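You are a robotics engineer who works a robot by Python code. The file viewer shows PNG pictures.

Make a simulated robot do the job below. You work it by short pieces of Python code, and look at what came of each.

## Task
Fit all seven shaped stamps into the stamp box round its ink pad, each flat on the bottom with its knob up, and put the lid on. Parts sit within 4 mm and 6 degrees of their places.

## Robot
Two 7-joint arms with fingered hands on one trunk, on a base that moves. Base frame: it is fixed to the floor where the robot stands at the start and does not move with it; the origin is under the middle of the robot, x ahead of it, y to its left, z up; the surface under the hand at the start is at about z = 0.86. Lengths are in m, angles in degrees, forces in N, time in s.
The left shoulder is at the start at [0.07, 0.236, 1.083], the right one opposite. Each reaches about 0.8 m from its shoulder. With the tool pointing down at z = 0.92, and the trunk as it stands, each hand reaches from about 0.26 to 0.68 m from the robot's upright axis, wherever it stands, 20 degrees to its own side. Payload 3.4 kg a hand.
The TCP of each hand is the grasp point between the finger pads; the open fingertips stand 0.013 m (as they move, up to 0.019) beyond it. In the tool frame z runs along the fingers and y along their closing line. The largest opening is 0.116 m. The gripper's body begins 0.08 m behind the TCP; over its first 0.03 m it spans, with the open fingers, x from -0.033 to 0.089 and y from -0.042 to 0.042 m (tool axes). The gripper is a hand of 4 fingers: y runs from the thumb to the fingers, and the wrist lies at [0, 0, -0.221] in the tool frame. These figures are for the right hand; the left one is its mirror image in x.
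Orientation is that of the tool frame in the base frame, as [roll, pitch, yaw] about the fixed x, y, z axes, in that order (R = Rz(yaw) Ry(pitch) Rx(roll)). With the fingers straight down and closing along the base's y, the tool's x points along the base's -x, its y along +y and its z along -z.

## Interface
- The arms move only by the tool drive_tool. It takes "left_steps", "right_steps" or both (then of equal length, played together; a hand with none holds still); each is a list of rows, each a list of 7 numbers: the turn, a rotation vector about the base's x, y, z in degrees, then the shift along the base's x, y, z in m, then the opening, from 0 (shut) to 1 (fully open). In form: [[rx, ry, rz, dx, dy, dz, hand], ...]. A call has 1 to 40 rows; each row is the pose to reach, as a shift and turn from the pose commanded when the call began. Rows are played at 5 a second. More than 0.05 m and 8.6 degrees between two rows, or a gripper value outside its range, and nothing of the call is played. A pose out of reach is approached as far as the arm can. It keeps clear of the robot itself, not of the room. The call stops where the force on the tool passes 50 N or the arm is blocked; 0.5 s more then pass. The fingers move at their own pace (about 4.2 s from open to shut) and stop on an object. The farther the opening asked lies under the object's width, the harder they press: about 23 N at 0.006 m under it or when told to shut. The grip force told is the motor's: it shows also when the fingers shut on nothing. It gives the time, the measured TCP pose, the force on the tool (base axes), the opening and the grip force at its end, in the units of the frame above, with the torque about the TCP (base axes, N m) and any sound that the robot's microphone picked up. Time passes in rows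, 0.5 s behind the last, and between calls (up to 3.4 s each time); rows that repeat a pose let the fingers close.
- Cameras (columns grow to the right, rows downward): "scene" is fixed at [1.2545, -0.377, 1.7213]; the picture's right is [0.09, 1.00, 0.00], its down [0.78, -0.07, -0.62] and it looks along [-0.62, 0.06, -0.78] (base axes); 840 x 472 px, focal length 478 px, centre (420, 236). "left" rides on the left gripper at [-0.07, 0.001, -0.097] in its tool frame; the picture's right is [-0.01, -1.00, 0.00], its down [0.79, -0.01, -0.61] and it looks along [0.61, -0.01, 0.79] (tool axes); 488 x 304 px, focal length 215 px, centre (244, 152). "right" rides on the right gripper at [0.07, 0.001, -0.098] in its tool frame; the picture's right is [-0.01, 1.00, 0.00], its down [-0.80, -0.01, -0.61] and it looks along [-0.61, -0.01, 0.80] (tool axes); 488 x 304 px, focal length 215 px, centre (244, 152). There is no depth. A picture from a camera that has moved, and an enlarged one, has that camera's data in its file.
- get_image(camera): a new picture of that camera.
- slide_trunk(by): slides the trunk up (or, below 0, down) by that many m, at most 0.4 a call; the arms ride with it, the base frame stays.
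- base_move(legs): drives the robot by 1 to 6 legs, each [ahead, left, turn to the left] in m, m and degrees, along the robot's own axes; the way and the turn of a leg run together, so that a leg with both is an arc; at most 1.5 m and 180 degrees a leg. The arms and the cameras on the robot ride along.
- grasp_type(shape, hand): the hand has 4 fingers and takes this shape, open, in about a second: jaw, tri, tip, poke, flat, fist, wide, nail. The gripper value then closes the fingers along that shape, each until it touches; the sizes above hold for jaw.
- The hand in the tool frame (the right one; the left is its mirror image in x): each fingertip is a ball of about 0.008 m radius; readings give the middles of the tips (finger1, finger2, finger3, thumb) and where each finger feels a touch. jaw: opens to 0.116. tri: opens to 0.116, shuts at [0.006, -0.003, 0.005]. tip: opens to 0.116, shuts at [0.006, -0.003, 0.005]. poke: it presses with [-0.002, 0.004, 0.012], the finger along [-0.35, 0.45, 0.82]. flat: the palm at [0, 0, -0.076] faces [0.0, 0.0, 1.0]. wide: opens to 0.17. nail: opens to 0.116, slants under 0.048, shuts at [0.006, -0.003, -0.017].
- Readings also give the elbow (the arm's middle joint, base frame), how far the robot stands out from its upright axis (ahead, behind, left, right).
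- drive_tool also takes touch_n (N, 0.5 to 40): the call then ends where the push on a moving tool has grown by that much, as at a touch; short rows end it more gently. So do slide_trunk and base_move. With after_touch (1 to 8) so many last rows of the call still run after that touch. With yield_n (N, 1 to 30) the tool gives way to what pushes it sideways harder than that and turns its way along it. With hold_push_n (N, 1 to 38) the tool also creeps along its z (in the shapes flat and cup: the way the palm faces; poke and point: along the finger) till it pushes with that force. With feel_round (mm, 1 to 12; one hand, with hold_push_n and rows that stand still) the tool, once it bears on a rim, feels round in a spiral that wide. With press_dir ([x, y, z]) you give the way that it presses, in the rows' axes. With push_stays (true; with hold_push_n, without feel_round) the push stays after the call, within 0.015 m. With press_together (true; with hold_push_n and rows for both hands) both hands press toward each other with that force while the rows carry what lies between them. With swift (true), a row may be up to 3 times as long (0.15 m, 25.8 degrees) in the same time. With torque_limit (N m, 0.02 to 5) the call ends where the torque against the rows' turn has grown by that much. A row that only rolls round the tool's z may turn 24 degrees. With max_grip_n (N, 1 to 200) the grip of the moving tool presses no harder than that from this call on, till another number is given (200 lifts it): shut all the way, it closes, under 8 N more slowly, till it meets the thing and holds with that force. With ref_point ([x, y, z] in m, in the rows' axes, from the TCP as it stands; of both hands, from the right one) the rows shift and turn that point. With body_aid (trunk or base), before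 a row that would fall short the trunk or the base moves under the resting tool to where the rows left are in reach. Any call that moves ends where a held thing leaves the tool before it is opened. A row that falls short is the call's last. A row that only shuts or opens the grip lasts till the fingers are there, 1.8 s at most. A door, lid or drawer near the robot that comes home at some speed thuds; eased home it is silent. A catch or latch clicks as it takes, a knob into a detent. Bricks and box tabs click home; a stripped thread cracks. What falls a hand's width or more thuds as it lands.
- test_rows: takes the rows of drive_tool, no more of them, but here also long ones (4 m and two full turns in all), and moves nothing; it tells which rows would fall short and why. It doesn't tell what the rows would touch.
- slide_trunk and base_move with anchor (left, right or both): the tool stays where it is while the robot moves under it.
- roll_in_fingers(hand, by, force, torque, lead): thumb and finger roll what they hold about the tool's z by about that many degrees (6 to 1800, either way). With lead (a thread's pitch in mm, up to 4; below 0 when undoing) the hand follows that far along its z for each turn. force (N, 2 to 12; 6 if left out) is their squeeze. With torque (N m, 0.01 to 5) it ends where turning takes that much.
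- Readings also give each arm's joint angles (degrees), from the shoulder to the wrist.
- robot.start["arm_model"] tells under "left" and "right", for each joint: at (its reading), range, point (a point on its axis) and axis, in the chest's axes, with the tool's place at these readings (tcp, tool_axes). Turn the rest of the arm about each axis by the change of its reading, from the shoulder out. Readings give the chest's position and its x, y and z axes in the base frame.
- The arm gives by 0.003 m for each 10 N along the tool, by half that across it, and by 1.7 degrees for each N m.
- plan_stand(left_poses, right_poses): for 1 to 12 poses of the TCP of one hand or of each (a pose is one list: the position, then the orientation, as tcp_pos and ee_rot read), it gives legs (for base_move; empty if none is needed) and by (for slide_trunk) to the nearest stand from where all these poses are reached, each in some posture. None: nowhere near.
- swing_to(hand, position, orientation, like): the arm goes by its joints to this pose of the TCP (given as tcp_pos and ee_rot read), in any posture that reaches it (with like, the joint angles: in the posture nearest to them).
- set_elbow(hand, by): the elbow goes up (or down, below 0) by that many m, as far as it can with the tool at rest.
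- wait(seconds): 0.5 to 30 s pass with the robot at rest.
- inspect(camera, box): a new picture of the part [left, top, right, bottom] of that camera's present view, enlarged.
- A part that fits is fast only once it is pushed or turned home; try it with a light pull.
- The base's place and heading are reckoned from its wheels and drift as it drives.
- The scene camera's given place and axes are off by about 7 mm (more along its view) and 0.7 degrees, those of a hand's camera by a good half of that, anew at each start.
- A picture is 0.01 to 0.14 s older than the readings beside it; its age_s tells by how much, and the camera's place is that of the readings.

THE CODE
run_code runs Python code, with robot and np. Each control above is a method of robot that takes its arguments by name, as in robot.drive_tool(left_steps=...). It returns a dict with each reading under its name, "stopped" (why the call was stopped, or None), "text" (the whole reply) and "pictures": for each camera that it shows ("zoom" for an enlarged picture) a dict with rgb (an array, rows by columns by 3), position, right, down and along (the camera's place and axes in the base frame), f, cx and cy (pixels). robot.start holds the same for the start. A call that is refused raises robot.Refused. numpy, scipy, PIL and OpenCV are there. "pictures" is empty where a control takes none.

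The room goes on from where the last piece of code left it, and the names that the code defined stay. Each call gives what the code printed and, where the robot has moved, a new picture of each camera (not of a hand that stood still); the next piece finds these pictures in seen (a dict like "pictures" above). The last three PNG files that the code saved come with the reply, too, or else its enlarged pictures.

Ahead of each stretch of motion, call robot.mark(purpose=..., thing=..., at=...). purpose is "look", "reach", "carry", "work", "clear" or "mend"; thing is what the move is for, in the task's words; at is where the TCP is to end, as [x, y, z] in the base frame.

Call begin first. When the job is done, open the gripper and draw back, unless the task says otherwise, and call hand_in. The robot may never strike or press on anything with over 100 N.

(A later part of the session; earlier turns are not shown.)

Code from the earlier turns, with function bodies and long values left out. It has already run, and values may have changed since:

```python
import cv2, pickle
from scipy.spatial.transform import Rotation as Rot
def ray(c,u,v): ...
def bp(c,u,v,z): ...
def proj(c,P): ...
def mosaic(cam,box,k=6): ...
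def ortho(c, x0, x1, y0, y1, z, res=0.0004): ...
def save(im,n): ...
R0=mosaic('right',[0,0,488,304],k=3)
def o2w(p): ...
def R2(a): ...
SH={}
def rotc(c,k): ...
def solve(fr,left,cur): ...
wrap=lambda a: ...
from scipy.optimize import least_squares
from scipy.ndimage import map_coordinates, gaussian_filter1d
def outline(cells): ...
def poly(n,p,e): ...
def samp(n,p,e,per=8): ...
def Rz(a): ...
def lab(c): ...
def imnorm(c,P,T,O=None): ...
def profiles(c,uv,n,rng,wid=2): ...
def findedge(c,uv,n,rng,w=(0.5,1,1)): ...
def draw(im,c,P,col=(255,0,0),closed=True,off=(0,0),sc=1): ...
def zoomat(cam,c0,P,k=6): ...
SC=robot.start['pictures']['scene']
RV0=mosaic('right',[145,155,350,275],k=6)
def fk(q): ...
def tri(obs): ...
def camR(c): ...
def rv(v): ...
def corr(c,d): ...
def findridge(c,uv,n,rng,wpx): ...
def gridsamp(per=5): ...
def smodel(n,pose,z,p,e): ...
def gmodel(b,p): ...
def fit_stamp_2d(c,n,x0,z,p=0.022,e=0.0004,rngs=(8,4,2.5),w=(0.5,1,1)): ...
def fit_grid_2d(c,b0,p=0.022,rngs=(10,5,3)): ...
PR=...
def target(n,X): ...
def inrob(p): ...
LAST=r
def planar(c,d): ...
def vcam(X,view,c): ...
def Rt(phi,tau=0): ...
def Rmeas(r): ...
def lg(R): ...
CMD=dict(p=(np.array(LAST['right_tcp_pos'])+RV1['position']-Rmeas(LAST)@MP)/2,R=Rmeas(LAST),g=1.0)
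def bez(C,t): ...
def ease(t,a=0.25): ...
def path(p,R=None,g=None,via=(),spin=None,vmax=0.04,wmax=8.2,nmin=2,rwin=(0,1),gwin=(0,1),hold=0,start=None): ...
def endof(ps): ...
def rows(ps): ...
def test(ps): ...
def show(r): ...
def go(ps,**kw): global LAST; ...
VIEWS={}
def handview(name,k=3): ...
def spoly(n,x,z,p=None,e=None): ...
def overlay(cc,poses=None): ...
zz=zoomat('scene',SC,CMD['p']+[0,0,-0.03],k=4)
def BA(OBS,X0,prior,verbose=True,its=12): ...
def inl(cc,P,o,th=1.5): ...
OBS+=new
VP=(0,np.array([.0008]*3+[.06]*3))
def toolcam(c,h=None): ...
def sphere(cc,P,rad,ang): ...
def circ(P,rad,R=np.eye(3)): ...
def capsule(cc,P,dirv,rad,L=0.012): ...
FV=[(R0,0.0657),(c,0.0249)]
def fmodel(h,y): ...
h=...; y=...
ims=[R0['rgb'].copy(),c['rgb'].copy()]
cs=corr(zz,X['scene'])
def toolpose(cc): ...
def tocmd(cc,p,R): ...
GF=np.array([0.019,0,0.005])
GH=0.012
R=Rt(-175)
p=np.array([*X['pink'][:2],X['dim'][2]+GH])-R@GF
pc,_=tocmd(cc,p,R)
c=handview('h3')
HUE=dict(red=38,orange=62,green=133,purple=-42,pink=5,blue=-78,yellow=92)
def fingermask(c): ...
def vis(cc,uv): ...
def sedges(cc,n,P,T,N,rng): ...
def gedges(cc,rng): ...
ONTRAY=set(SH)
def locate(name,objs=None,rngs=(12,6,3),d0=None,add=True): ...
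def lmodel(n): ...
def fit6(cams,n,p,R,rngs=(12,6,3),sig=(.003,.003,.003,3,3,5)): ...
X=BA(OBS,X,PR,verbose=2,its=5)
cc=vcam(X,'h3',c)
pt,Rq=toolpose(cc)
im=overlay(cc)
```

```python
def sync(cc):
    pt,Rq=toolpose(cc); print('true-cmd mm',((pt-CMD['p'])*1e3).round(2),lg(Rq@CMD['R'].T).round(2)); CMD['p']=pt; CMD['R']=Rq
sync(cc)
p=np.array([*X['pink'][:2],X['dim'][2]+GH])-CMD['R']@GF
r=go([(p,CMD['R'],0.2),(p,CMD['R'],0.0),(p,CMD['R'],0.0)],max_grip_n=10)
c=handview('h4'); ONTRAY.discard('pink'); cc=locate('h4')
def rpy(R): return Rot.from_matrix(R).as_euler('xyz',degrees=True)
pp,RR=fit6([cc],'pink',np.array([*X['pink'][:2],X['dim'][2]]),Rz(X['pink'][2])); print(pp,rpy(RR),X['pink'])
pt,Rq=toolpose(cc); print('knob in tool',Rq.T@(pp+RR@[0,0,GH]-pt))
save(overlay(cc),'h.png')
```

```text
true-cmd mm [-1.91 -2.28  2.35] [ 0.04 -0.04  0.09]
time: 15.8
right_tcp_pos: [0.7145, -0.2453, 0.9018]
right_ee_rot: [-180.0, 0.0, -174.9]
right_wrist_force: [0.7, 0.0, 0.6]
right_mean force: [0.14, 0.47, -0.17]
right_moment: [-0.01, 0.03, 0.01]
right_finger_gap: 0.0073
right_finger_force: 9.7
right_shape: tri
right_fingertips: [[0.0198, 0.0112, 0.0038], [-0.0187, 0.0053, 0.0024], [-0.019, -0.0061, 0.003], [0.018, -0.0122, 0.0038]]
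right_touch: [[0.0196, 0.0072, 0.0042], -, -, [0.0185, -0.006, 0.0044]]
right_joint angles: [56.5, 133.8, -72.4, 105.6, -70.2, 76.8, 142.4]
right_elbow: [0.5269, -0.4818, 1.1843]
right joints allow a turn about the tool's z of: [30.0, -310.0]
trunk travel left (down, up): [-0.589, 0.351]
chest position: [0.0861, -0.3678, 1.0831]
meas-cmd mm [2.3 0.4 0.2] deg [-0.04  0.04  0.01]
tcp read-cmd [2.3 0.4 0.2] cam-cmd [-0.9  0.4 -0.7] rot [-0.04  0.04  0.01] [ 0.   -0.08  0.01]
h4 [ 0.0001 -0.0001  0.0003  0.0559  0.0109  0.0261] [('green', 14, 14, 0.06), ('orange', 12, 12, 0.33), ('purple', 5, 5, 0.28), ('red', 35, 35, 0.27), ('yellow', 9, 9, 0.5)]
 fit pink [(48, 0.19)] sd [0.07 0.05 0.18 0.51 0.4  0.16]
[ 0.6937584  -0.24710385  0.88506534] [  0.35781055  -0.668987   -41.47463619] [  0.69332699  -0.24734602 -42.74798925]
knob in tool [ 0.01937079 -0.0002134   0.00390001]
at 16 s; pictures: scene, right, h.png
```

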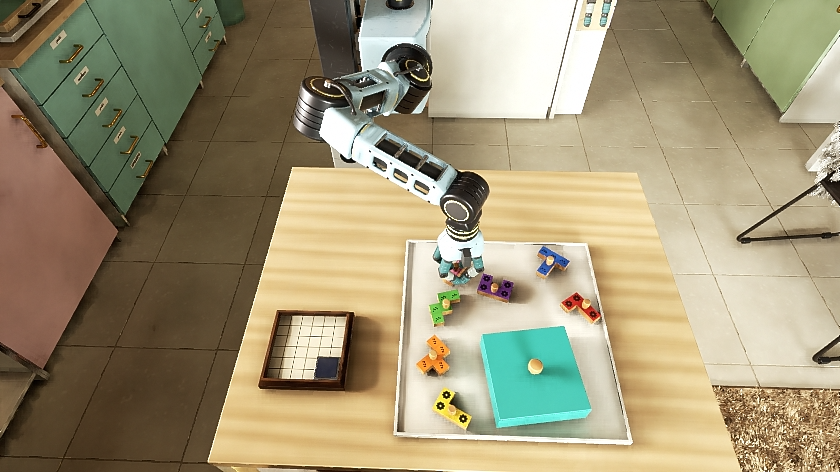

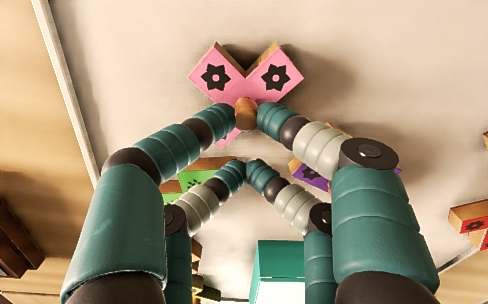

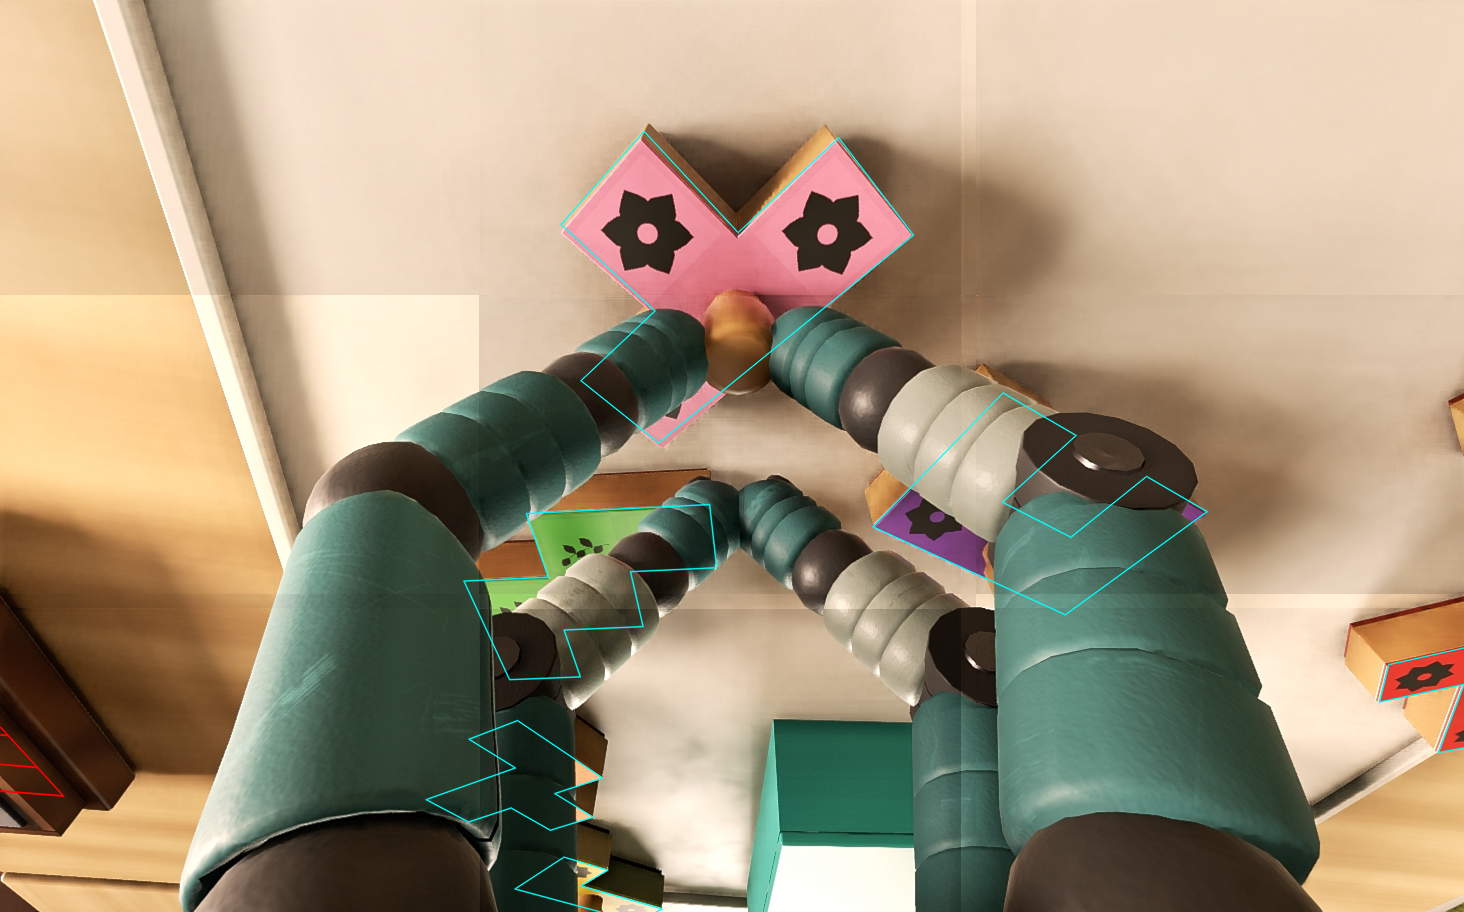

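```python
def arch(p,R,ztop,g=None,ref=GF,spin=None,n1=4,n3=4,o1=2,o3=2,vmax=0.042,wmax=8.3,gwin=(0,1)):
    R0_=CMD['R']; a=CMD['p']+R0_@ref; b=p+R@ref; g0=CMD['g']; g=g0 if g is None else g
    az=lambda M:np.degrees(np.arctan2(M[1,1],M[0,1])); d=wrap(az(R)-az(R0_))
    if spin is not None and d*spin<0: d+=360*np.sign(spin)
    loc=lg((Rz(d)@R0_).T@R)
    for n2 in range(4,80):
        N=n1-o1+n2+n3-o3; out=[]
        for i in range(1,N+1):
            t=(i-(n1-o1))/n2; k=float(ease(t,min(0.3,2/n2))); s=float(ease(t,0.3))
            q=a+(b-a)*s; q[2]=a[2]+(ztop-a[2])*float(ease(i/n1,0.3))+(b[2]-ztop)*float(ease((i-(N-n3))/n3,0.3))
            Ri=Rz(d*k)@R0_@rv(loc*k); out.append((q-Ri@ref,Ri,g0+(g-g0)*float(np.clip((t-gwin[0])/(gwin[1]-gwin[0]),0,1))))
        s=[(CMD['p'],R0_,g0)]+out
        if all(np.linalg.norm(y[0]-x[0])<=vmax and np.linalg.norm(lg(y[1]@x[1].T))<=wmax for x,y in zip(s,s[1:])): break
    print('turn',round(d),'rows',len(out)); return out
HS=0.0145
def inhand(cc,pp,RR):
    pt,Rq=toolpose(cc); return Rq.T@(pp-pt),Rq.T@RR
def toolfor(IH,pp,RR):
    R=RR@IH[1].T; return pp-R@IH[0],R
def place_pose(n,up=0,du=0,dv=0,dyaw=0):
    t=target(n,X); return np.array([*(t[:2]+R2(X['box'][2])@[du,dv]),X['box'][3]+HS+up]),Rz(t[2]+dyaw)
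sync(cc); IH=inhand(cc,pp,Rz(rpy(RR)[2]))
p,R=toolfor(IH,*place_pose('pink',0.024,0.002,0.002))
ps=arch(p,R,0.955); test(ps)
robot.mark(purpose='carry',thing='pink T stamp',at=toolfor(IH,*place_pose('pink'))[0].round(3).tolist())
r=go(ps)
c=handview('h5'); cc=locate('h5',rngs=(16,8,4,3))
pt,Rq=toolpose(cc); pp,RR=fit6([cc],'pink',pt+Rq@IH[0],Rq@IH[1],rngs=(20,10,5,3)); print(pp,rpy(RR),place_pose('pink')[0],target('pink',X))
im=overlay(cc); draw(im,cc,spoly('pink',[0,0,0],0)@RR.T+pp,(0,0,255)); save(im,'h.png')
```

```text
true-cmd mm [ 0.63  0.52 -0.59] [ 0.    0.04 -0.  ]
turn 125 rows 22
22 rows: every row is in reach
right fingertips at the last pose, as now bent (base frame): [[0.773, -0.577, 0.929], [0.754, -0.544, 0.93], [0.763, -0.537, 0.93], [0.792, -0.562, 0.929]]
time: 17.6
right_tcp_pos: [0.7208, -0.2703, 0.9601]
right_ee_rot: [179.9, 0.0, -153.5]
right_wrist_force: [-0.4, -0.5, 0.4]
right_moment: [-0.03, 0.02, 0.05]
right_finger_gap: 0.0
right_finger_force: 3.1
right_shape: tri
right_fingertips: [[0.019, 0.0071, 0.0043], [-0.0189, 0.0068, 0.0057], [-0.0187, -0.0069, 0.005], [0.0187, -0.0058, 0.004]]
right_joint angles: [60.0, 137.7, -66.6, 101.9, -68.4, 87.3, 116.2]
right_elbow: [0.5169, -0.4989, 1.1824]
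right joints allow a turn about the tool's z of: [60.0, -290.0]
trunk travel left (down, up): [-0.589, 0.351]
chest position: [0.086, -0.3679, 1.0831]
stopped in row 6 (right hand): the held thing left the tool; the commanded pose is now the measured one
meas-cmd mm [-48.9 285.6  27. ] deg [   0.01    0.07 -103.41]
tcp read-cmd [0. 0. 0.] cam-cmd [-0.4 -1.6  0.3] rot [0. 0. 0.] [ 0.07 -0.14 -0.  ]
h5 [ 0.0002 -0.0011 -0.0005  0.0711 -0.0878  0.0441] [('blue', 62, 62, 0.41), ('green', 16, 16, 0.21), ('orange', 2, 2, 0.94)]
 fit pink [(4, 0.19)] sd [2.9  1.11 2.94 3.   2.98 1.78]
[ 0.70214009 -0.28101415  0.94391238] [  0.02445566  -0.40232653 -14.54500514] [ 0.78005397 -0.57226097  0.89315904] [ 0.78005397 -0.57226097 83.35732487]
at 18 s; pictures: scene, right, h.png
```

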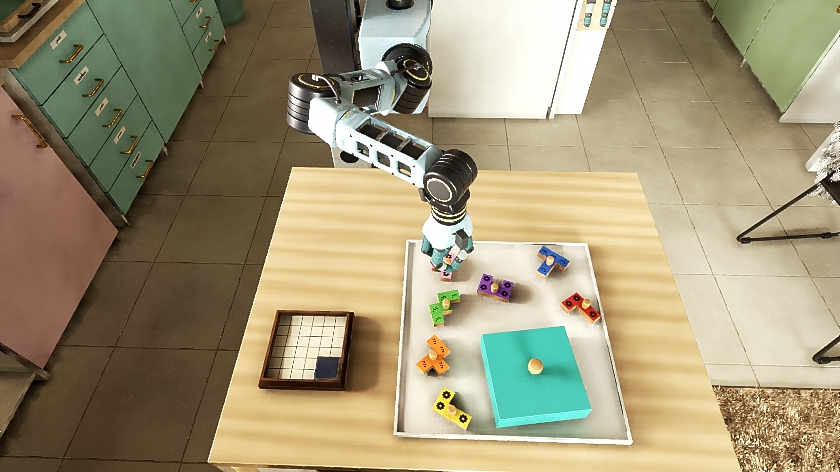

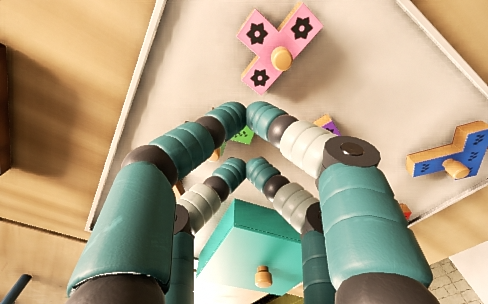

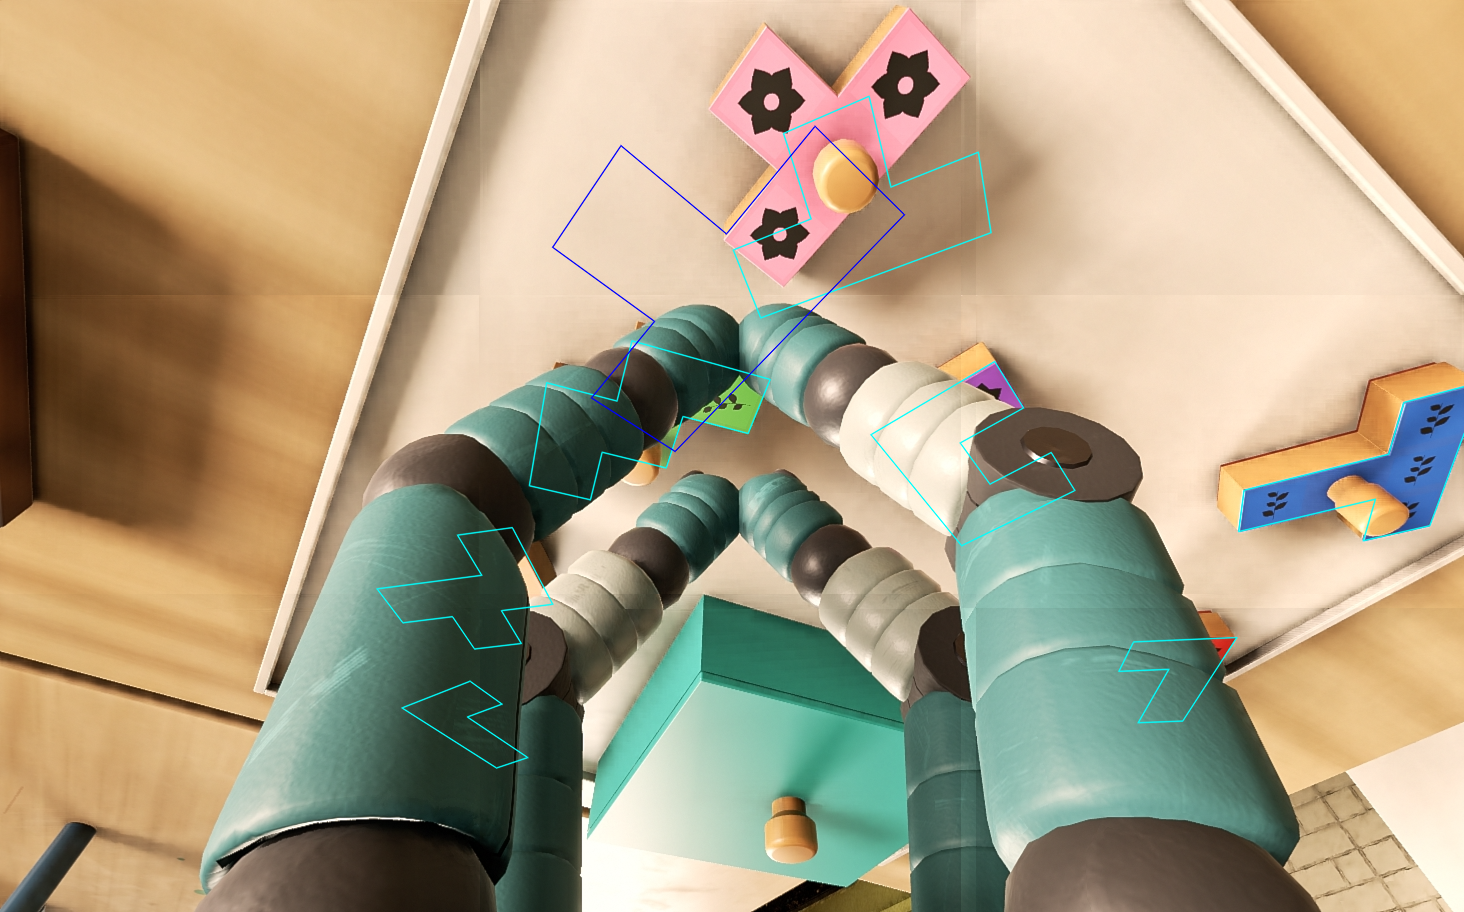

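```python
CUR={n:X[n].copy() for n in SH}
def fit3(cams,n,x0,z,rngs=(12,6,3)):
    pp,RR=fit6(cams,n,np.array([x0[0],x0[1],z]),Rz(x0[2]),rngs=rngs,sig=(.005,.005,1e-6,1e-3,1e-3,10)); return np.array([*pp[:2],rpy(RR)[2]])
a=bp(cc,780,234,X['dim'][2]); b=bp(cc,906,85,X['dim'][2]); x0=[*((a+b)/2)[:2],np.degrees(np.arctan2(*(a-b)[1::-1]))]
CUR['pink']=fit3([cc],'pink',x0,X['dim'][2]); print(CUR['pink'],CUR['pink']-X['pink'])
save(np.hstack([cv2.resize(VIEWS[k]['rgb'][270:420,560:920],None,fx=2,fy=2,interpolation=cv2.INTER_CUBIC) for k in ('h4','h5')]),'t.png')
sync(cc); R=CMD['R']; p=np.array([*CUR['pink'][:2],X['dim'][2]+GH])-R@GF
robot.mark(purpose='mend',thing='pink T stamp',at=p.round(3).tolist())
r=go(path(p,R,0.21,via=[p+[0,0,0.05],p+[0,0,0.04]],vmax=0.014,gwin=(0,0.15)))
c=handview('h6'); cc=locate('h6'); pp,RR=fit6([cc],'pink',np.array([*CUR['pink'][:2],X['dim'][2]]),Rz(CUR['pink'][2]),sig=(.003,.003,.003,.1,.1,3))
pt,Rq=toolpose(cc); print('knob in tool',Rq.T@(pp+RR@[0,0,GH]-pt))
```

```text
fit pink [(68, 0.26)] sd [0.05 0.05 0.   0.   0.   0.13]
[  0.67921051  -0.26279683 -13.42859218] [-0.01411648 -0.01545082 29.31939707]
true-cmd mm [-1.4  -1.38 -0.18] [-0.04 -0.03 -0.09]
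time: 19.8
right_tcp_pos: [0.6979, -0.2523, 0.9024]
right_ee_rot: [-179.9, 0.1, -153.6]
right_wrist_force: [0.1, -0.6, 0.4]
right_moment: [-0.02, 0.02, 0.0]
right_finger_gap: 0.0236
right_finger_force: 0.1
right_shape: tri
right_fingertips: [[0.0193, 0.0207, 0.0052], [-0.0194, 0.0198, 0.0046], [-0.0185, -0.0207, 0.0055], [0.0197, -0.0199, 0.005]]
right_joint angles: [59.6, 136.8, -73.9, 110.0, -71.3, 77.4, 122.2]
right_elbow: [0.516, -0.4972, 1.1809]
right joints allow a turn about the tool's z of: [50.0, -290.0]
trunk travel left (down, up): [-0.589, 0.351]
chest position: [0.086, -0.3679, 1.0831]
meas-cmd mm [1.7 2.1 0.9] deg [-0.1  -0.15 -0.01]
tcp read-cmd [1.7 2.1 0.9] cam-cmd [ 0.9  0.8 -1.4] rot [-0.1  -0.15 -0.01] [ 0.15 -0.08  0.01]
h6 [-0.0012 -0.0004 -0.0017  0.0112  0.0985  0.06  ] [('blue', 14, 14, 0.13), ('green', 23, 23, 0.52), ('purple', 21, 21, 0.03)]
 fit pink [(54, 0.24)] sd [0.07 0.06 0.17 0.1  0.1  0.12]
knob in tool [0.01911843 0.00008797 0.00562407]
at 20 s; pictures: scene, right, t.png
```

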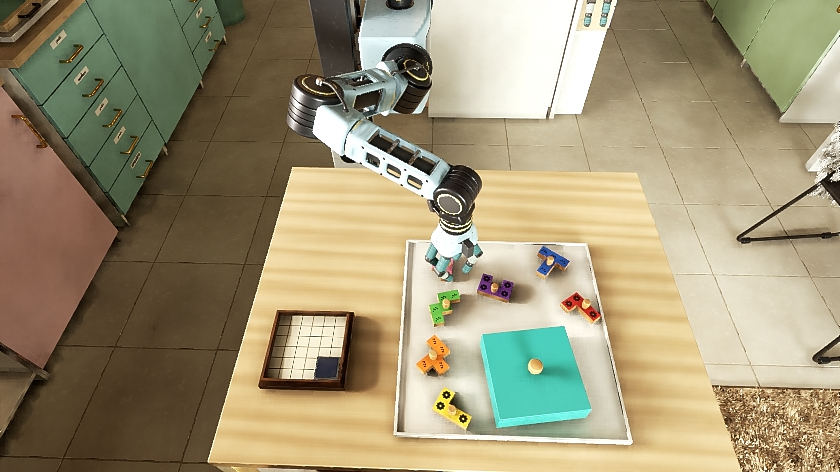

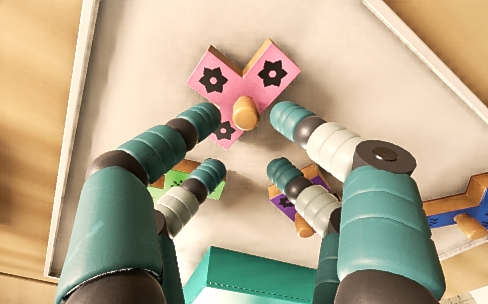

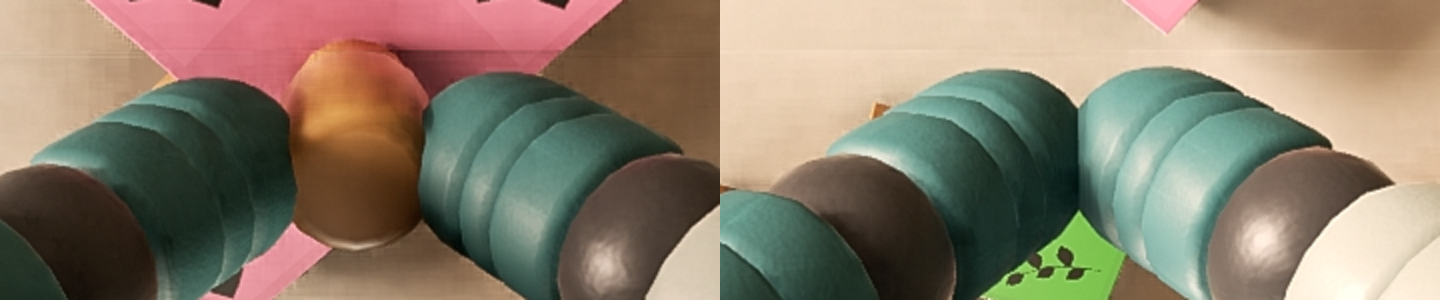

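```python
sync(cc); IH=inhand(cc,pp,RR)
def held(n,IH,rngs=(20,10,5,3)):
    c=mosaic('right',[130,5,360,185],k=3); c['tips']=np.array(LAST['right_fingertips']); t=toolcam(c); t['mask']=fingermask(c); lab(t)
    p,R=fit6([t],n,*IH,rngs=rngs); print('  t',LAST['time'],'knob in tool',((p+R@[0,0,GH])*1e3).round(2),'turn(tool axes)',lg(R@IH[1].T).round(2)); return p,R
r=go([(CMD['p'],CMD['R'],0.0)],max_grip_n=3)
I1=held('pink',IH)
```

```text
true-cmd mm [ 0.47 -0.03  0.84] [ 0.12 -0.06  0.01]
time: 21.2
right_tcp_pos: [0.6978, -0.2523, 0.9023]
right_ee_rot: [-179.9, 0.1, -153.6]
right_wrist_force: [-0.3, 0.2, 0.3]
right_mean force: [-0.04, -0.05, 0.15]
right_moment: [0.02, 0.01, -0.01]
right_finger_gap: 0.0036
right_finger_force: 3.1
right_shape: tri
right_fingertips: [[0.0194, 0.0132, 0.0047], [-0.0196, 0.0067, 0.0042], [-0.0187, -0.007, 0.0044], [0.0192, -0.012, 0.0055]]
right_touch: [[0.0182, 0.0068, 0.0047], -, -, [0.0191, -0.0062, 0.0049]]
right_joint angles: [59.6, 136.8, -73.9, 110.0, -71.3, 77.4, 122.2]
right_elbow: [0.516, -0.4972, 1.1809]
right joints allow a turn about the tool's z of: [50.0, -290.0]
trunk travel left (down, up): [-0.589, 0.351]
chest position: [0.086, -0.3679, 1.0831]
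meas-cmd mm [ 1.1  2.1 -0.1] deg [-0.22 -0.1  -0.02]
 fit pink [(48, 0.25)] sd [0.08 0.06 0.2  0.54 0.38 0.15]
  t 21.2 knob in tool [19.11  0.54  5.36] turn(tool axes) [-0.23 -0.29  0.7 ]
at 21 s; pictures: scene, right, 343_zoom.png, 344_zoom.png, 345_zoom.png
```

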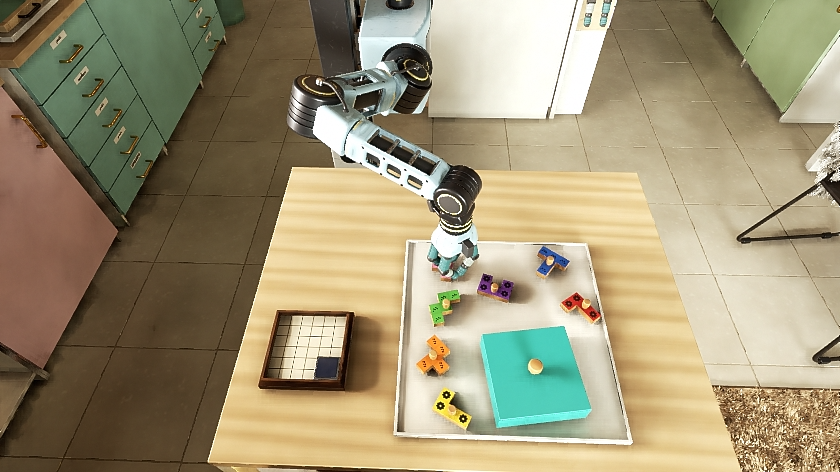

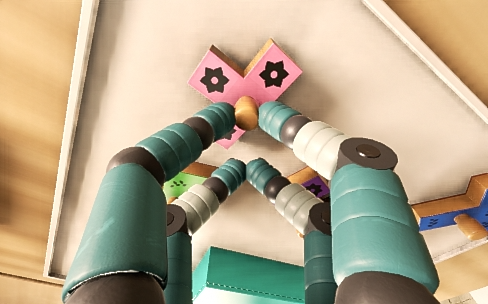

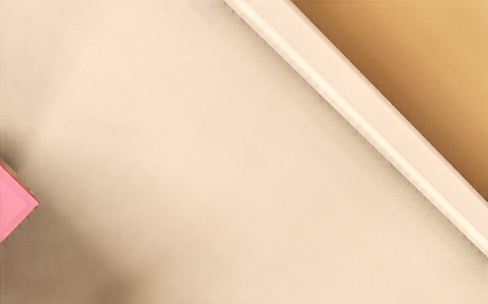

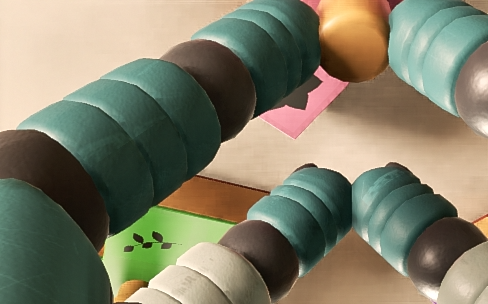

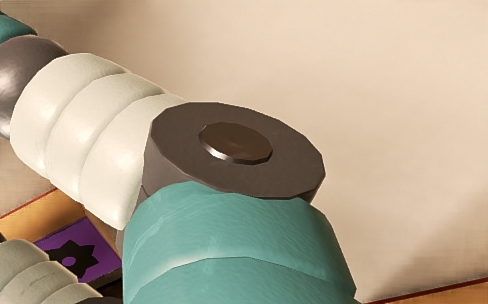

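```python
def dummy(): save(np.zeros((8,8,3),np.uint8),'z.png')
r=go(path(CMD['p']+[0,0,0.01],vmax=0.004))
I2=held('pink',IH); dummy()
```

```text
time: 22.5
right_tcp_pos: [0.6977, -0.2537, 0.9095]
right_ee_rot: [-179.9, 0.1, -153.6]
right_wrist_force: [0.5, -0.2, -0.2]
right_moment: [0.02, 0.02, -0.01]
right_finger_gap: 0.0036
right_finger_force: 3.1
right_shape: tri
right_fingertips: [[0.0194, 0.0132, 0.0047], [-0.0196, 0.0067, 0.0042], [-0.0187, -0.007, 0.0044], [0.0192, -0.012, 0.0055]]
right_touch: [[0.0184, 0.0068, 0.0049], -, -, [0.0193, -0.006, 0.0046]]
right_joint angles: [60.7, 137.0, -72.9, 109.8, -71.4, 79.5, 122.3]
right_elbow: [0.5144, -0.4978, 1.178]
right joints allow a turn about the tool's z of: [50.0, -290.0]
trunk travel left (down, up): [-0.589, 0.351]
chest position: [0.085, -0.3703, 1.0833]
meas-cmd mm [ 1.   0.7 -2.9] deg [-0.22 -0.1  -0.02]
 fit pink [(48, 0.22)] sd [0.07 0.05 0.19 0.51 0.38 0.15]
  t 22.5 knob in tool [18.92  0.93  5.39] turn(tool axes) [0.9  0.15 1.68]
at 22 s; pictures: scene, right, z.png
```

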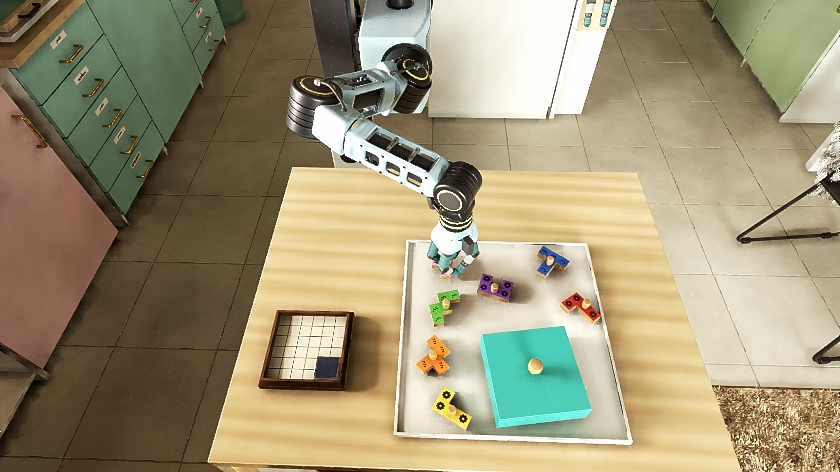

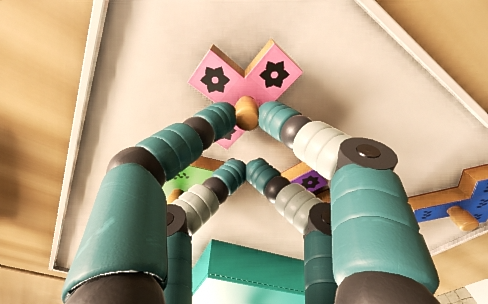

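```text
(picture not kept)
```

```python
LAST=robot.wait(seconds=2); print(LAST['right_fingertips'],LAST['right_finger_gap'],LAST['right_finger_force'],LAST.get('right_touch'),LAST.get('right_mean force'))
I3=held('pink',IH); dummy()
```

```text
[[0.0194, 0.0132, 0.0047], [-0.0196, 0.0067, 0.0042], [-0.0187, -0.007, 0.0044], [0.0192, -0.012, 0.0055]] 0.0036 2.7 [[0.0185, 0.0073, 0.005], None, None, [0.0182, -0.006, 0.005]] [-0.02, -0.18, -0.11]
 fit pink [(48, 0.27)] sd [0.08 0.05 0.19 0.55 0.38 0.16]
  t 24.5 knob in tool [19.06  0.72  5.44] turn(tool axes) [ 0.12 -0.28  1.41]
at 24 s; pictures: scene, z.png
```

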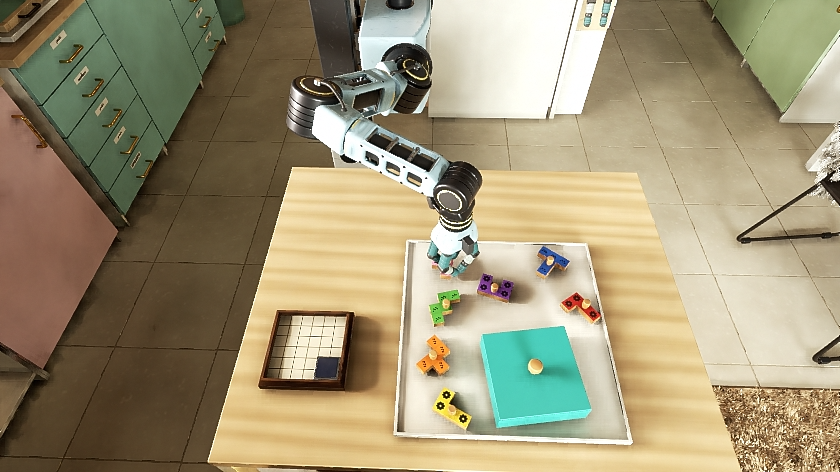

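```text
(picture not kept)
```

```python
IH=I3
p,R=toolfor(IH,*place_pose('pink',0.024,0.002,0.002))
ps=arch(p,R,0.945,n1=3,n3=3)
robot.mark(purpose='carry',thing='pink T stamp',at=toolfor(IH,*place_pose('pink'))[0].round(3).tolist())
r=go(ps)
c=handview('h7'); cc=locate('h7',rngs=(16,8,4,3))
pt,Rq=toolpose(cc); pp,RR=fit6([cc],'pink',pt+Rq@IH[0],Rq@IH[1],rngs=(20,10,5,3)); print(pp,rpy(RR),place_pose('pink')[0],target('pink',X))
im=overlay(cc); draw(im,cc,spoly('pink',[0,0,0],0)@RR.T+pp,(0,0,255)); save(im,'h.png')
zz=zoomat('scene',corr(SC,X['scene']),[*X['box'][:2],0.885],k=5); save(cv2.resize(zz['rgb'],None,fx=2,fy=2,interpolation=cv2.INTER_CUBIC),'s.png')
```

```text
turn 98 rows 16
time: 28.1
right_tcp_pos: [0.7731, -0.5538, 0.9336]
right_ee_rot: [179.5, 0.1, -55.5]
right_wrist_force: [0.6, -0.6, -0.2]
right_moment: [0.0, 0.02, -0.03]
right_finger_gap: 0.0036
right_finger_force: 2.6
right_shape: tri
right_fingertips: [[0.0194, 0.0132, 0.0047], [-0.0196, 0.0067, 0.0042], [-0.0187, -0.007, 0.0044], [0.0192, -0.012, 0.0055]]
right_touch: [[0.018, 0.007, 0.0056], -, -, [0.0191, -0.0061, 0.005]]
right_joint angles: [91.5, 146.9, -74.8, 69.2, -97.2, 104.8, -28.9]
right_elbow: [0.4741, -0.5552, 1.082]
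right joints allow a turn about the tool's z of: [200.0, -140.0]
trunk travel left (down, up): [-0.589, 0.351]
chest position: [0.0859, -0.3715, 1.0817]
meas-cmd mm [ 1.   0.6 -0.9] deg [0.09 0.34 0.02]
tcp read-cmd [ 1.   0.6 -0.9] cam-cmd [-0.4 -0.6 -1.2] rot [0.09 0.34 0.02] [ 0.13  0.3  -0.04]
h7 [ 0.0027  0.0012  0.0022 -0.0929 -0.0292  0.0489] [('orange', 44, 53, 0.43), ('box', 100, 100, 0.08)]
 fit pink [(48, 0.23)] sd [0.06 0.07 0.18 0.35 0.5  0.14]
[ 0.77907505 -0.56995376  0.91543457] [ 0.21726712 -0.39787585 82.96919071] [ 0.78005397 -0.57226097  0.89315904] [ 0.78005397 -0.57226097 83.35732487]
at 28 s; pictures: scene, right, h.png, s.png
```

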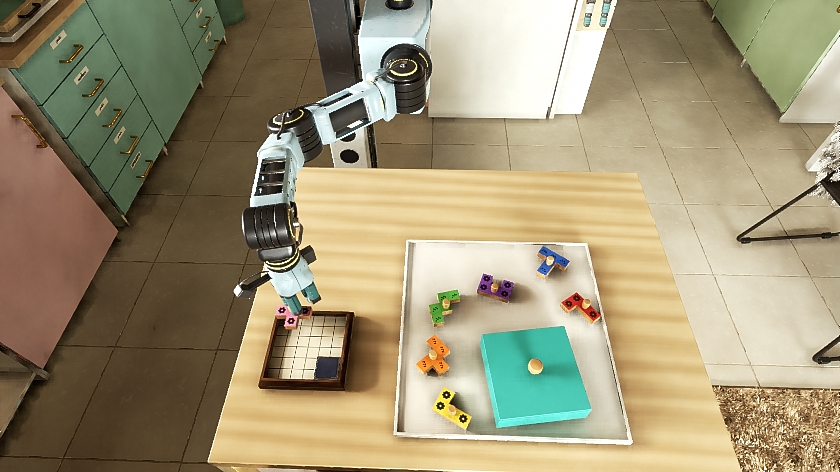

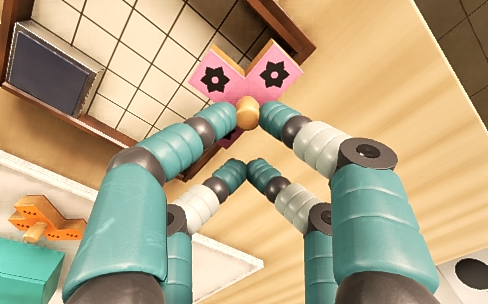

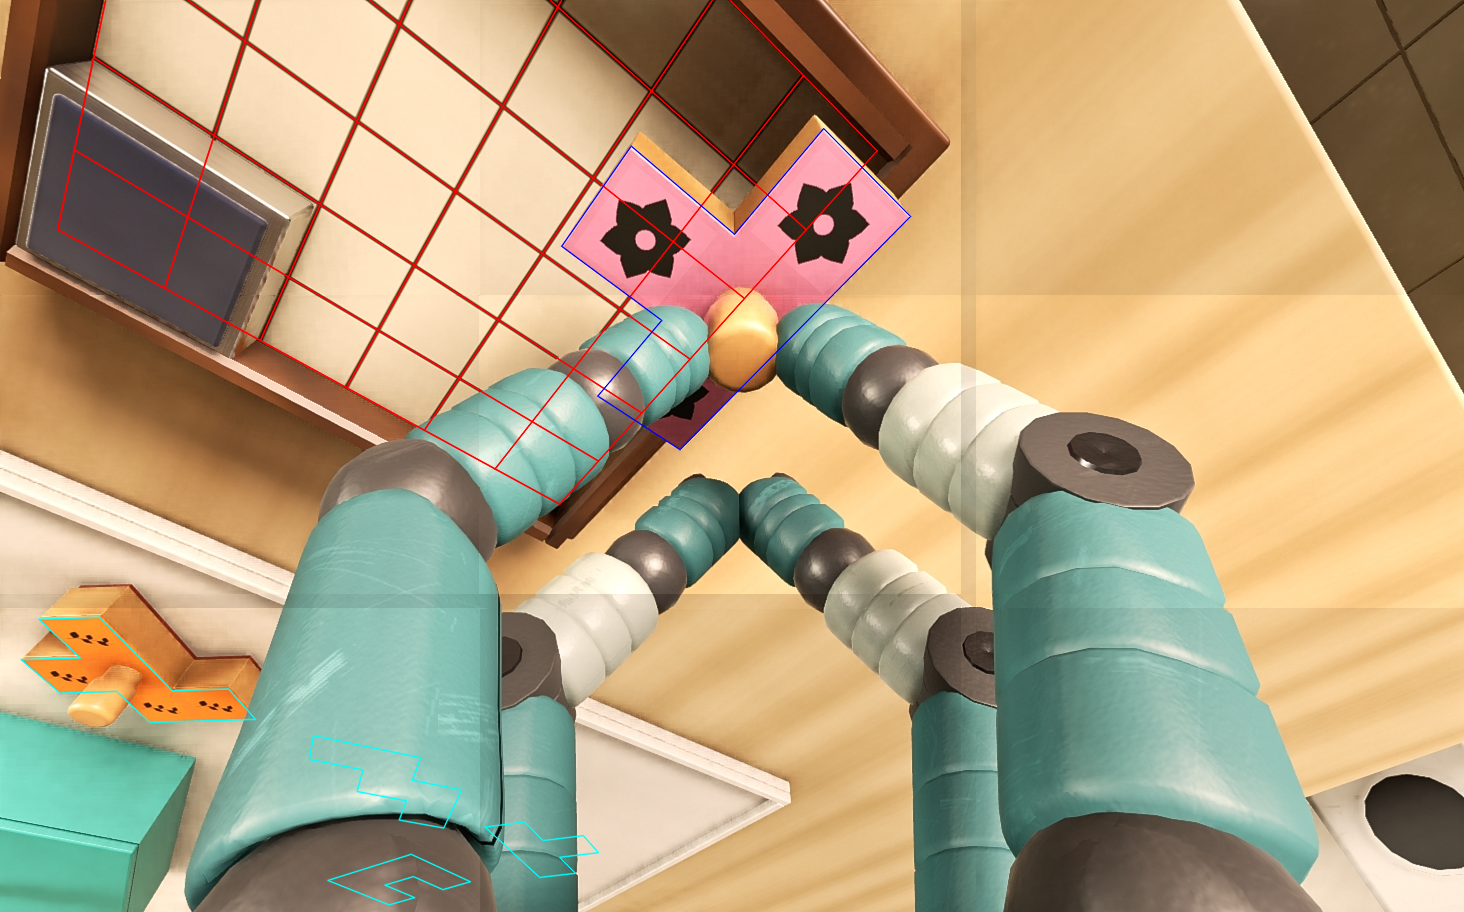

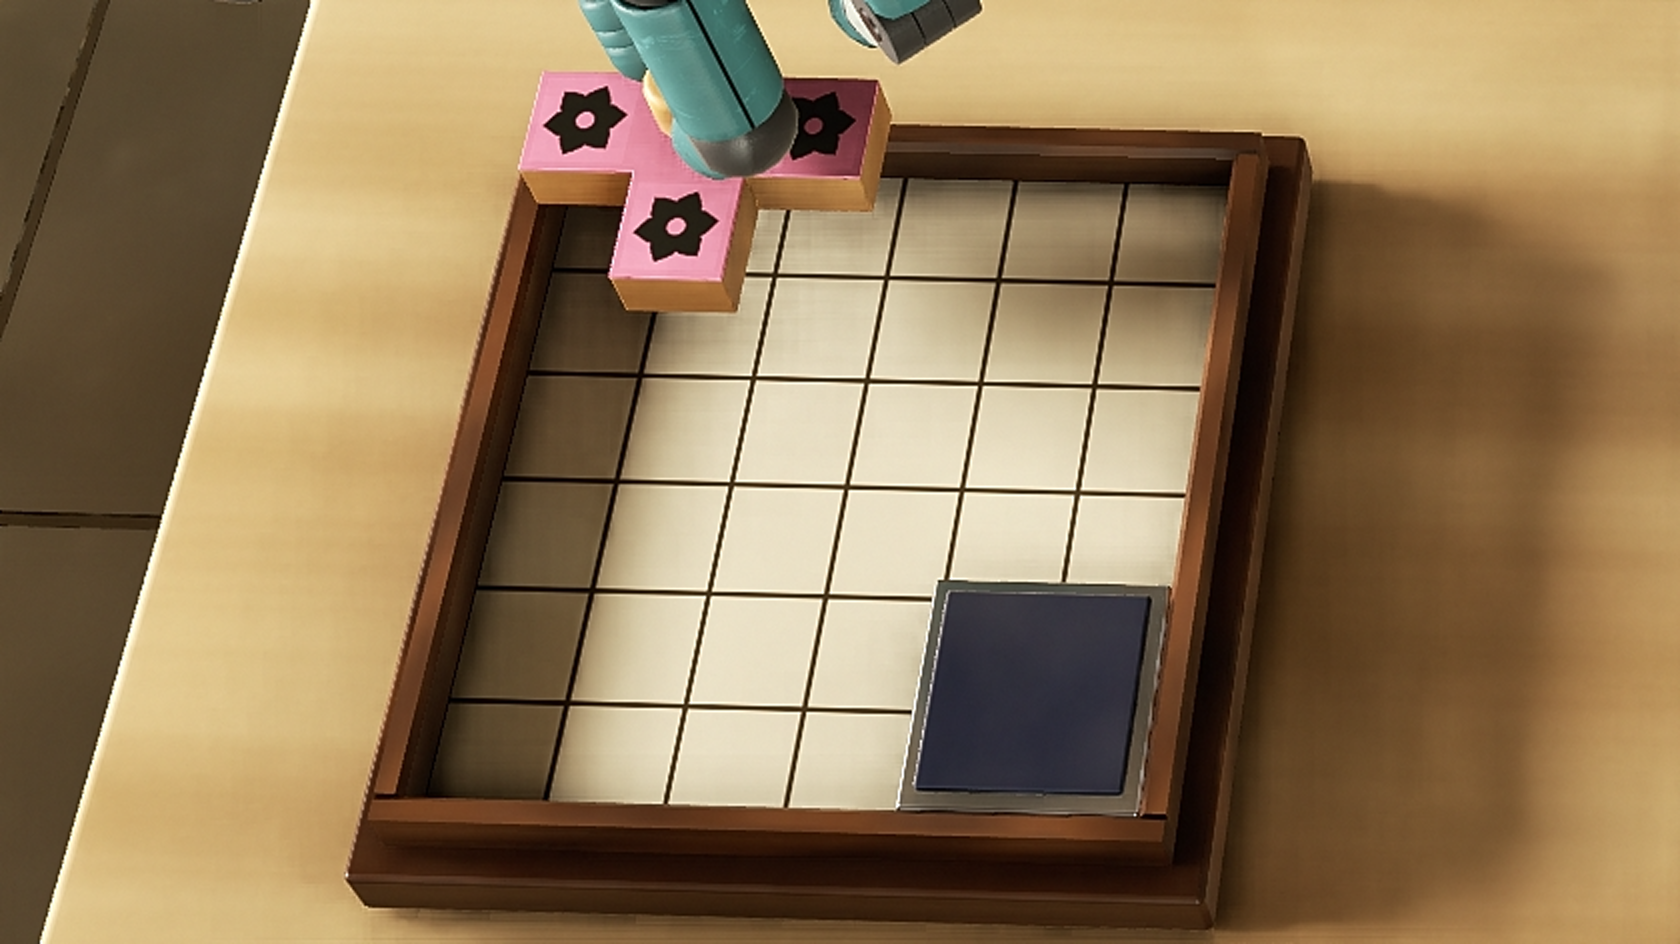

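```python
OBS[:]=[o for o in OBS if not (o[0]=='h4')]
X=BA(OBS,X,PR,its=6); cc=vcam(X,'h7',c); cs=corr(zz,X['scene']); lab(cs)
for n in ONTRAY: CUR[n]=X[n].copy()
pt,Rq=toolpose(cc)
def inbox(P): b=X['box']; return (np.asarray(P)-[b[0],b[1],b[3]])@Rz(b[2])
def frombox(P): b=X['box']; return np.asarray(P)@Rz(b[2]).T+[b[0],b[1],b[3]]
def report(n,pp,RR):
    t,Rt0=place_pose(n); d=(inbox(pp)-inbox(t))*1e3; B=Rz(X['box'][2]); print(n,'off its place (u,v,z mm)',d.round(2),'turn (u,v,z deg)',(B.T@lg(RR@Rt0.T)).round(2))
pp,RR=fit6([cc],'pink',pt+Rq@IH[0],Rq@IH[1]); report('pink',pp,RR)
pp,RR=fit6([cc,cs],'pink',pp,RR,rngs=(5,3)); report('pink',pp,RR)
for nm,a,b in [('pad top inner corner',(290,216),(938/2,580/2)),('pad top far corner',(46,67),(896/2,808/2)),('pad top near-left',(229,357),(1171/2,587/2)),('rim outer near-left',(556,547),(1261/2,132/2))]:
    print(nm,(inbox(tri([(cc,*a),(cs,*b)]))*1e3).round(2))
for p in [(427,795),(553,268),(906,178),(1226,187)]: print(p,(inbox(bp(cs,p[0]/2,p[1]/2,X['box'][3]))*1e3).round(2))
for p in [(316,203),(260,340),(425,431),(94,58)]: print(p,(inbox(bp(cc,*p,X['box'][3]))*1e3).round(2))
def sq(a,z): return frombox([[-a,-a,z],[a,-a,z],[a,a,z],[-a,a,z]])
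im=cv2.resize(zz['rgb'],None,fx=2,fy=2,interpolation=cv2.INTER_CUBIC); im=(255*(im/255)**0.6).astype(np.uint8); i2=(255*(c['rgb']/255)**0.6).astype(np.uint8)
c0=vcam(X,'h0',RV0); i3=cv2.resize((255*(RV0['rgb'][280:560,0:400]/255)**0.5).astype(np.uint8),None,fx=4,fy=4,interpolation=cv2.INTER_CUBIC)
for a,z,col in [(0.066,0,(255,0,0)),(0.071,0.014,(0,255,255)),(0.077,-0.001,(0,255,0)),(0.077,-0.014,(0,0,255))]:
    draw(im,cs,sq(a,z),col,sc=2); draw(i2,cc,sq(a,z),col); draw(i3,c0,sq(a,z),col,off=(0,280),sc=4)
save(im,'s.png'); save(cv2.resize(i2[:600,:1000],None,fx=1.7,fy=1.7,interpolation=cv2.INTER_CUBIC),'h.png'); save(i3[::-1,::-1],'r.png')
```

```text
scene [ 0.01838  0.00166  0.00687 -0.2405  -0.94629 -0.2681 ] +- [0.0014 0.0012 0.0016 0.0591 0.0828 0.0898]
hand [-0.00124 -0.00191  0.00157  0.22548 -0.09654  0.39976] +- [0.0004 0.0005 0.0008 0.0403 0.0776 0.0927]
h0 [ 0.       0.00005 -0.00007 -0.01694 -0.04381 -0.03569] +- [0.0007 0.0006 0.0006 0.0441 0.0628 0.0706]
box [ 0.84076 -0.5455  -6.45053  0.878  ] +- [0.0006 0.0006 0.1172 0.0009]
dim [0.02194 0.00033 0.88382] +- [0.     0.     0.0009]
red [ 0.8029  -0.00363 29.35491] +- [0.0008 0.0007 0.161 ]
orange [ 0.8836  -0.31247 35.66923] +- [0.0006 0.0006 0.1581]
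green [  0.77923  -0.2767  -82.20974] +- [0.0005 0.0005 0.1462]
purple [ 0.75145 -0.1756  64.08173] +- [0.0006 0.0005 0.1628]
pink [  0.69443  -0.24657 -42.55566] +- [0.0005 0.0005 0.1457]
blue [  0.6946   -0.04851 -43.48998] +- [0.0007 0.0007 0.1444]
yellow [ 0.98635 -0.29063 55.3118 ] +- [0.0007 0.0007 0.1654]
odo [-0.00332  0.00223  1.15495] +- [0.0012 0.0014 0.0941]
h1 [ 0.00026  0.00093 -0.00033 -0.0128   0.03493 -0.00141] +- [0.0007 0.0007 0.0005 0.05   0.0483 0.0444]
h2 [-0.00024 -0.00002  0.00055  0.01764 -0.00434 -0.02588] +- [0.0004 0.0004 0.0004 0.0435 0.0453 0.0375]
h3 [0.      0.00082 0.00008 0.00265 0.03693 0.03064] +- [0.0004 0.0004 0.0004 0.0441 0.0385 0.0381]
h4 [0. 0. 0. 0. 0. 0.] +- [0.0008 0.0008 0.0008 0.06   0.06   0.06  ]
h5 [-0.00001 -0.0006   0.00002  0.03055 -0.02627  0.01445] +- [0.0004 0.0004 0.0004 0.0571 0.0549 0.0449]
h6 [-0.00098  0.00002 -0.00054  0.00148 -0.01603 -0.00414] +- [0.0004 0.0004 0.0005 0.0581 0.0583 0.054 ]
h7 [ 0.0003  -0.00005  0.00111 -0.02097 -0.00443  0.02241] +- [0.0007 0.0006 0.0005 0.052  0.0502 0.044 ]
[('scene', 'box', 182, 0.13), ('h0', 'box', 171, 0.15), ('scene', 'red', 70, 0.12), ('scene', 'orange', 85, 0.3), ('scene', 'green', 86, 0.27), ('scene', 'purple', 84, 0.27), ('scene', 'pink', 72, 0.28), ('scene', 'blue', 88, 0.36), ('scene', 'yellow', 74, 0.38), ('h0', 'pink', 69, 0.49), ('h0', 'purple', 86, 0.31), ('h0', 'green', 81, 0.48), ('h0', 'orange', 85, 0.64), ('h0', 'yellow', 70, 0.28), ('h1', 'blue', 83, 0.3), ('h1', 'red', 74, 0.55), ('h1', 'purple', 44, 0.32), ('h2', 'blue', 57, 0.41), ('h2', 'pink', 70, 0.32), ('h2', 'green', 66, 0.23), ('h2', 'yellow', 70, 0.25), ('h3', 'green', 32, 0.28), ('h3', 'orange', 37, 0.36), ('h3', 'pink', 53, 0.27), ('h3', 'red', 36, 0.1), ('h3', 'yellow', 19, 0.33), ('h5', 'blue',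 62, 0.67), ('h5', 'green', 16, 0.27), ('h6', 'green', 23, 0.47), ('h6', 'purple', 21, 0.03), ('h7', 'orange', 44, 0.62), ('h7', 'box', 100, 0.13)]
 fit pink [(48, 0.21)] sd [0.06 0.07 0.18 0.35 0.5  0.14]
pink off its place (u,v,z mm) [-1.29  2.2  22.34] turn (u,v,z deg) [ 0.34  0.18 -0.38]
 fit pink [(48, 0.19), (60, 0.22)] sd [0.06 0.05 0.13 0.26 0.33 0.12]
pink off its place (u,v,z mm) [-1.2   2.12 22.59] turn (u,v,z deg) [ 0.19  0.22 -0.39]
pad top inner corner [22.85 22.63 10.08]
pad top far corner [66.07 22.74 10.8 ]
pad top near-left [23.16 66.   10.53]
rim outer near-left [-70.87  71.2   11.64]
(427, 795) [ 61.85 -65.63   0.  ]
(553, 268) [-44.35 -65.61   0.  ]
(906, 178) [-65.86   0.04   0.  ]
(1226, 187) [-65.56  63.57   0.  ]
(316, 203) [22.78 22.24  0.  ]
(260, 340) [22.05 65.7   0.  ]
(425, 431) [-22.21  65.89   0.  ]
(94, 58) [65.79 22.05  0.  ]
at 28 s; pictures: s.png, h.png, r.png
```

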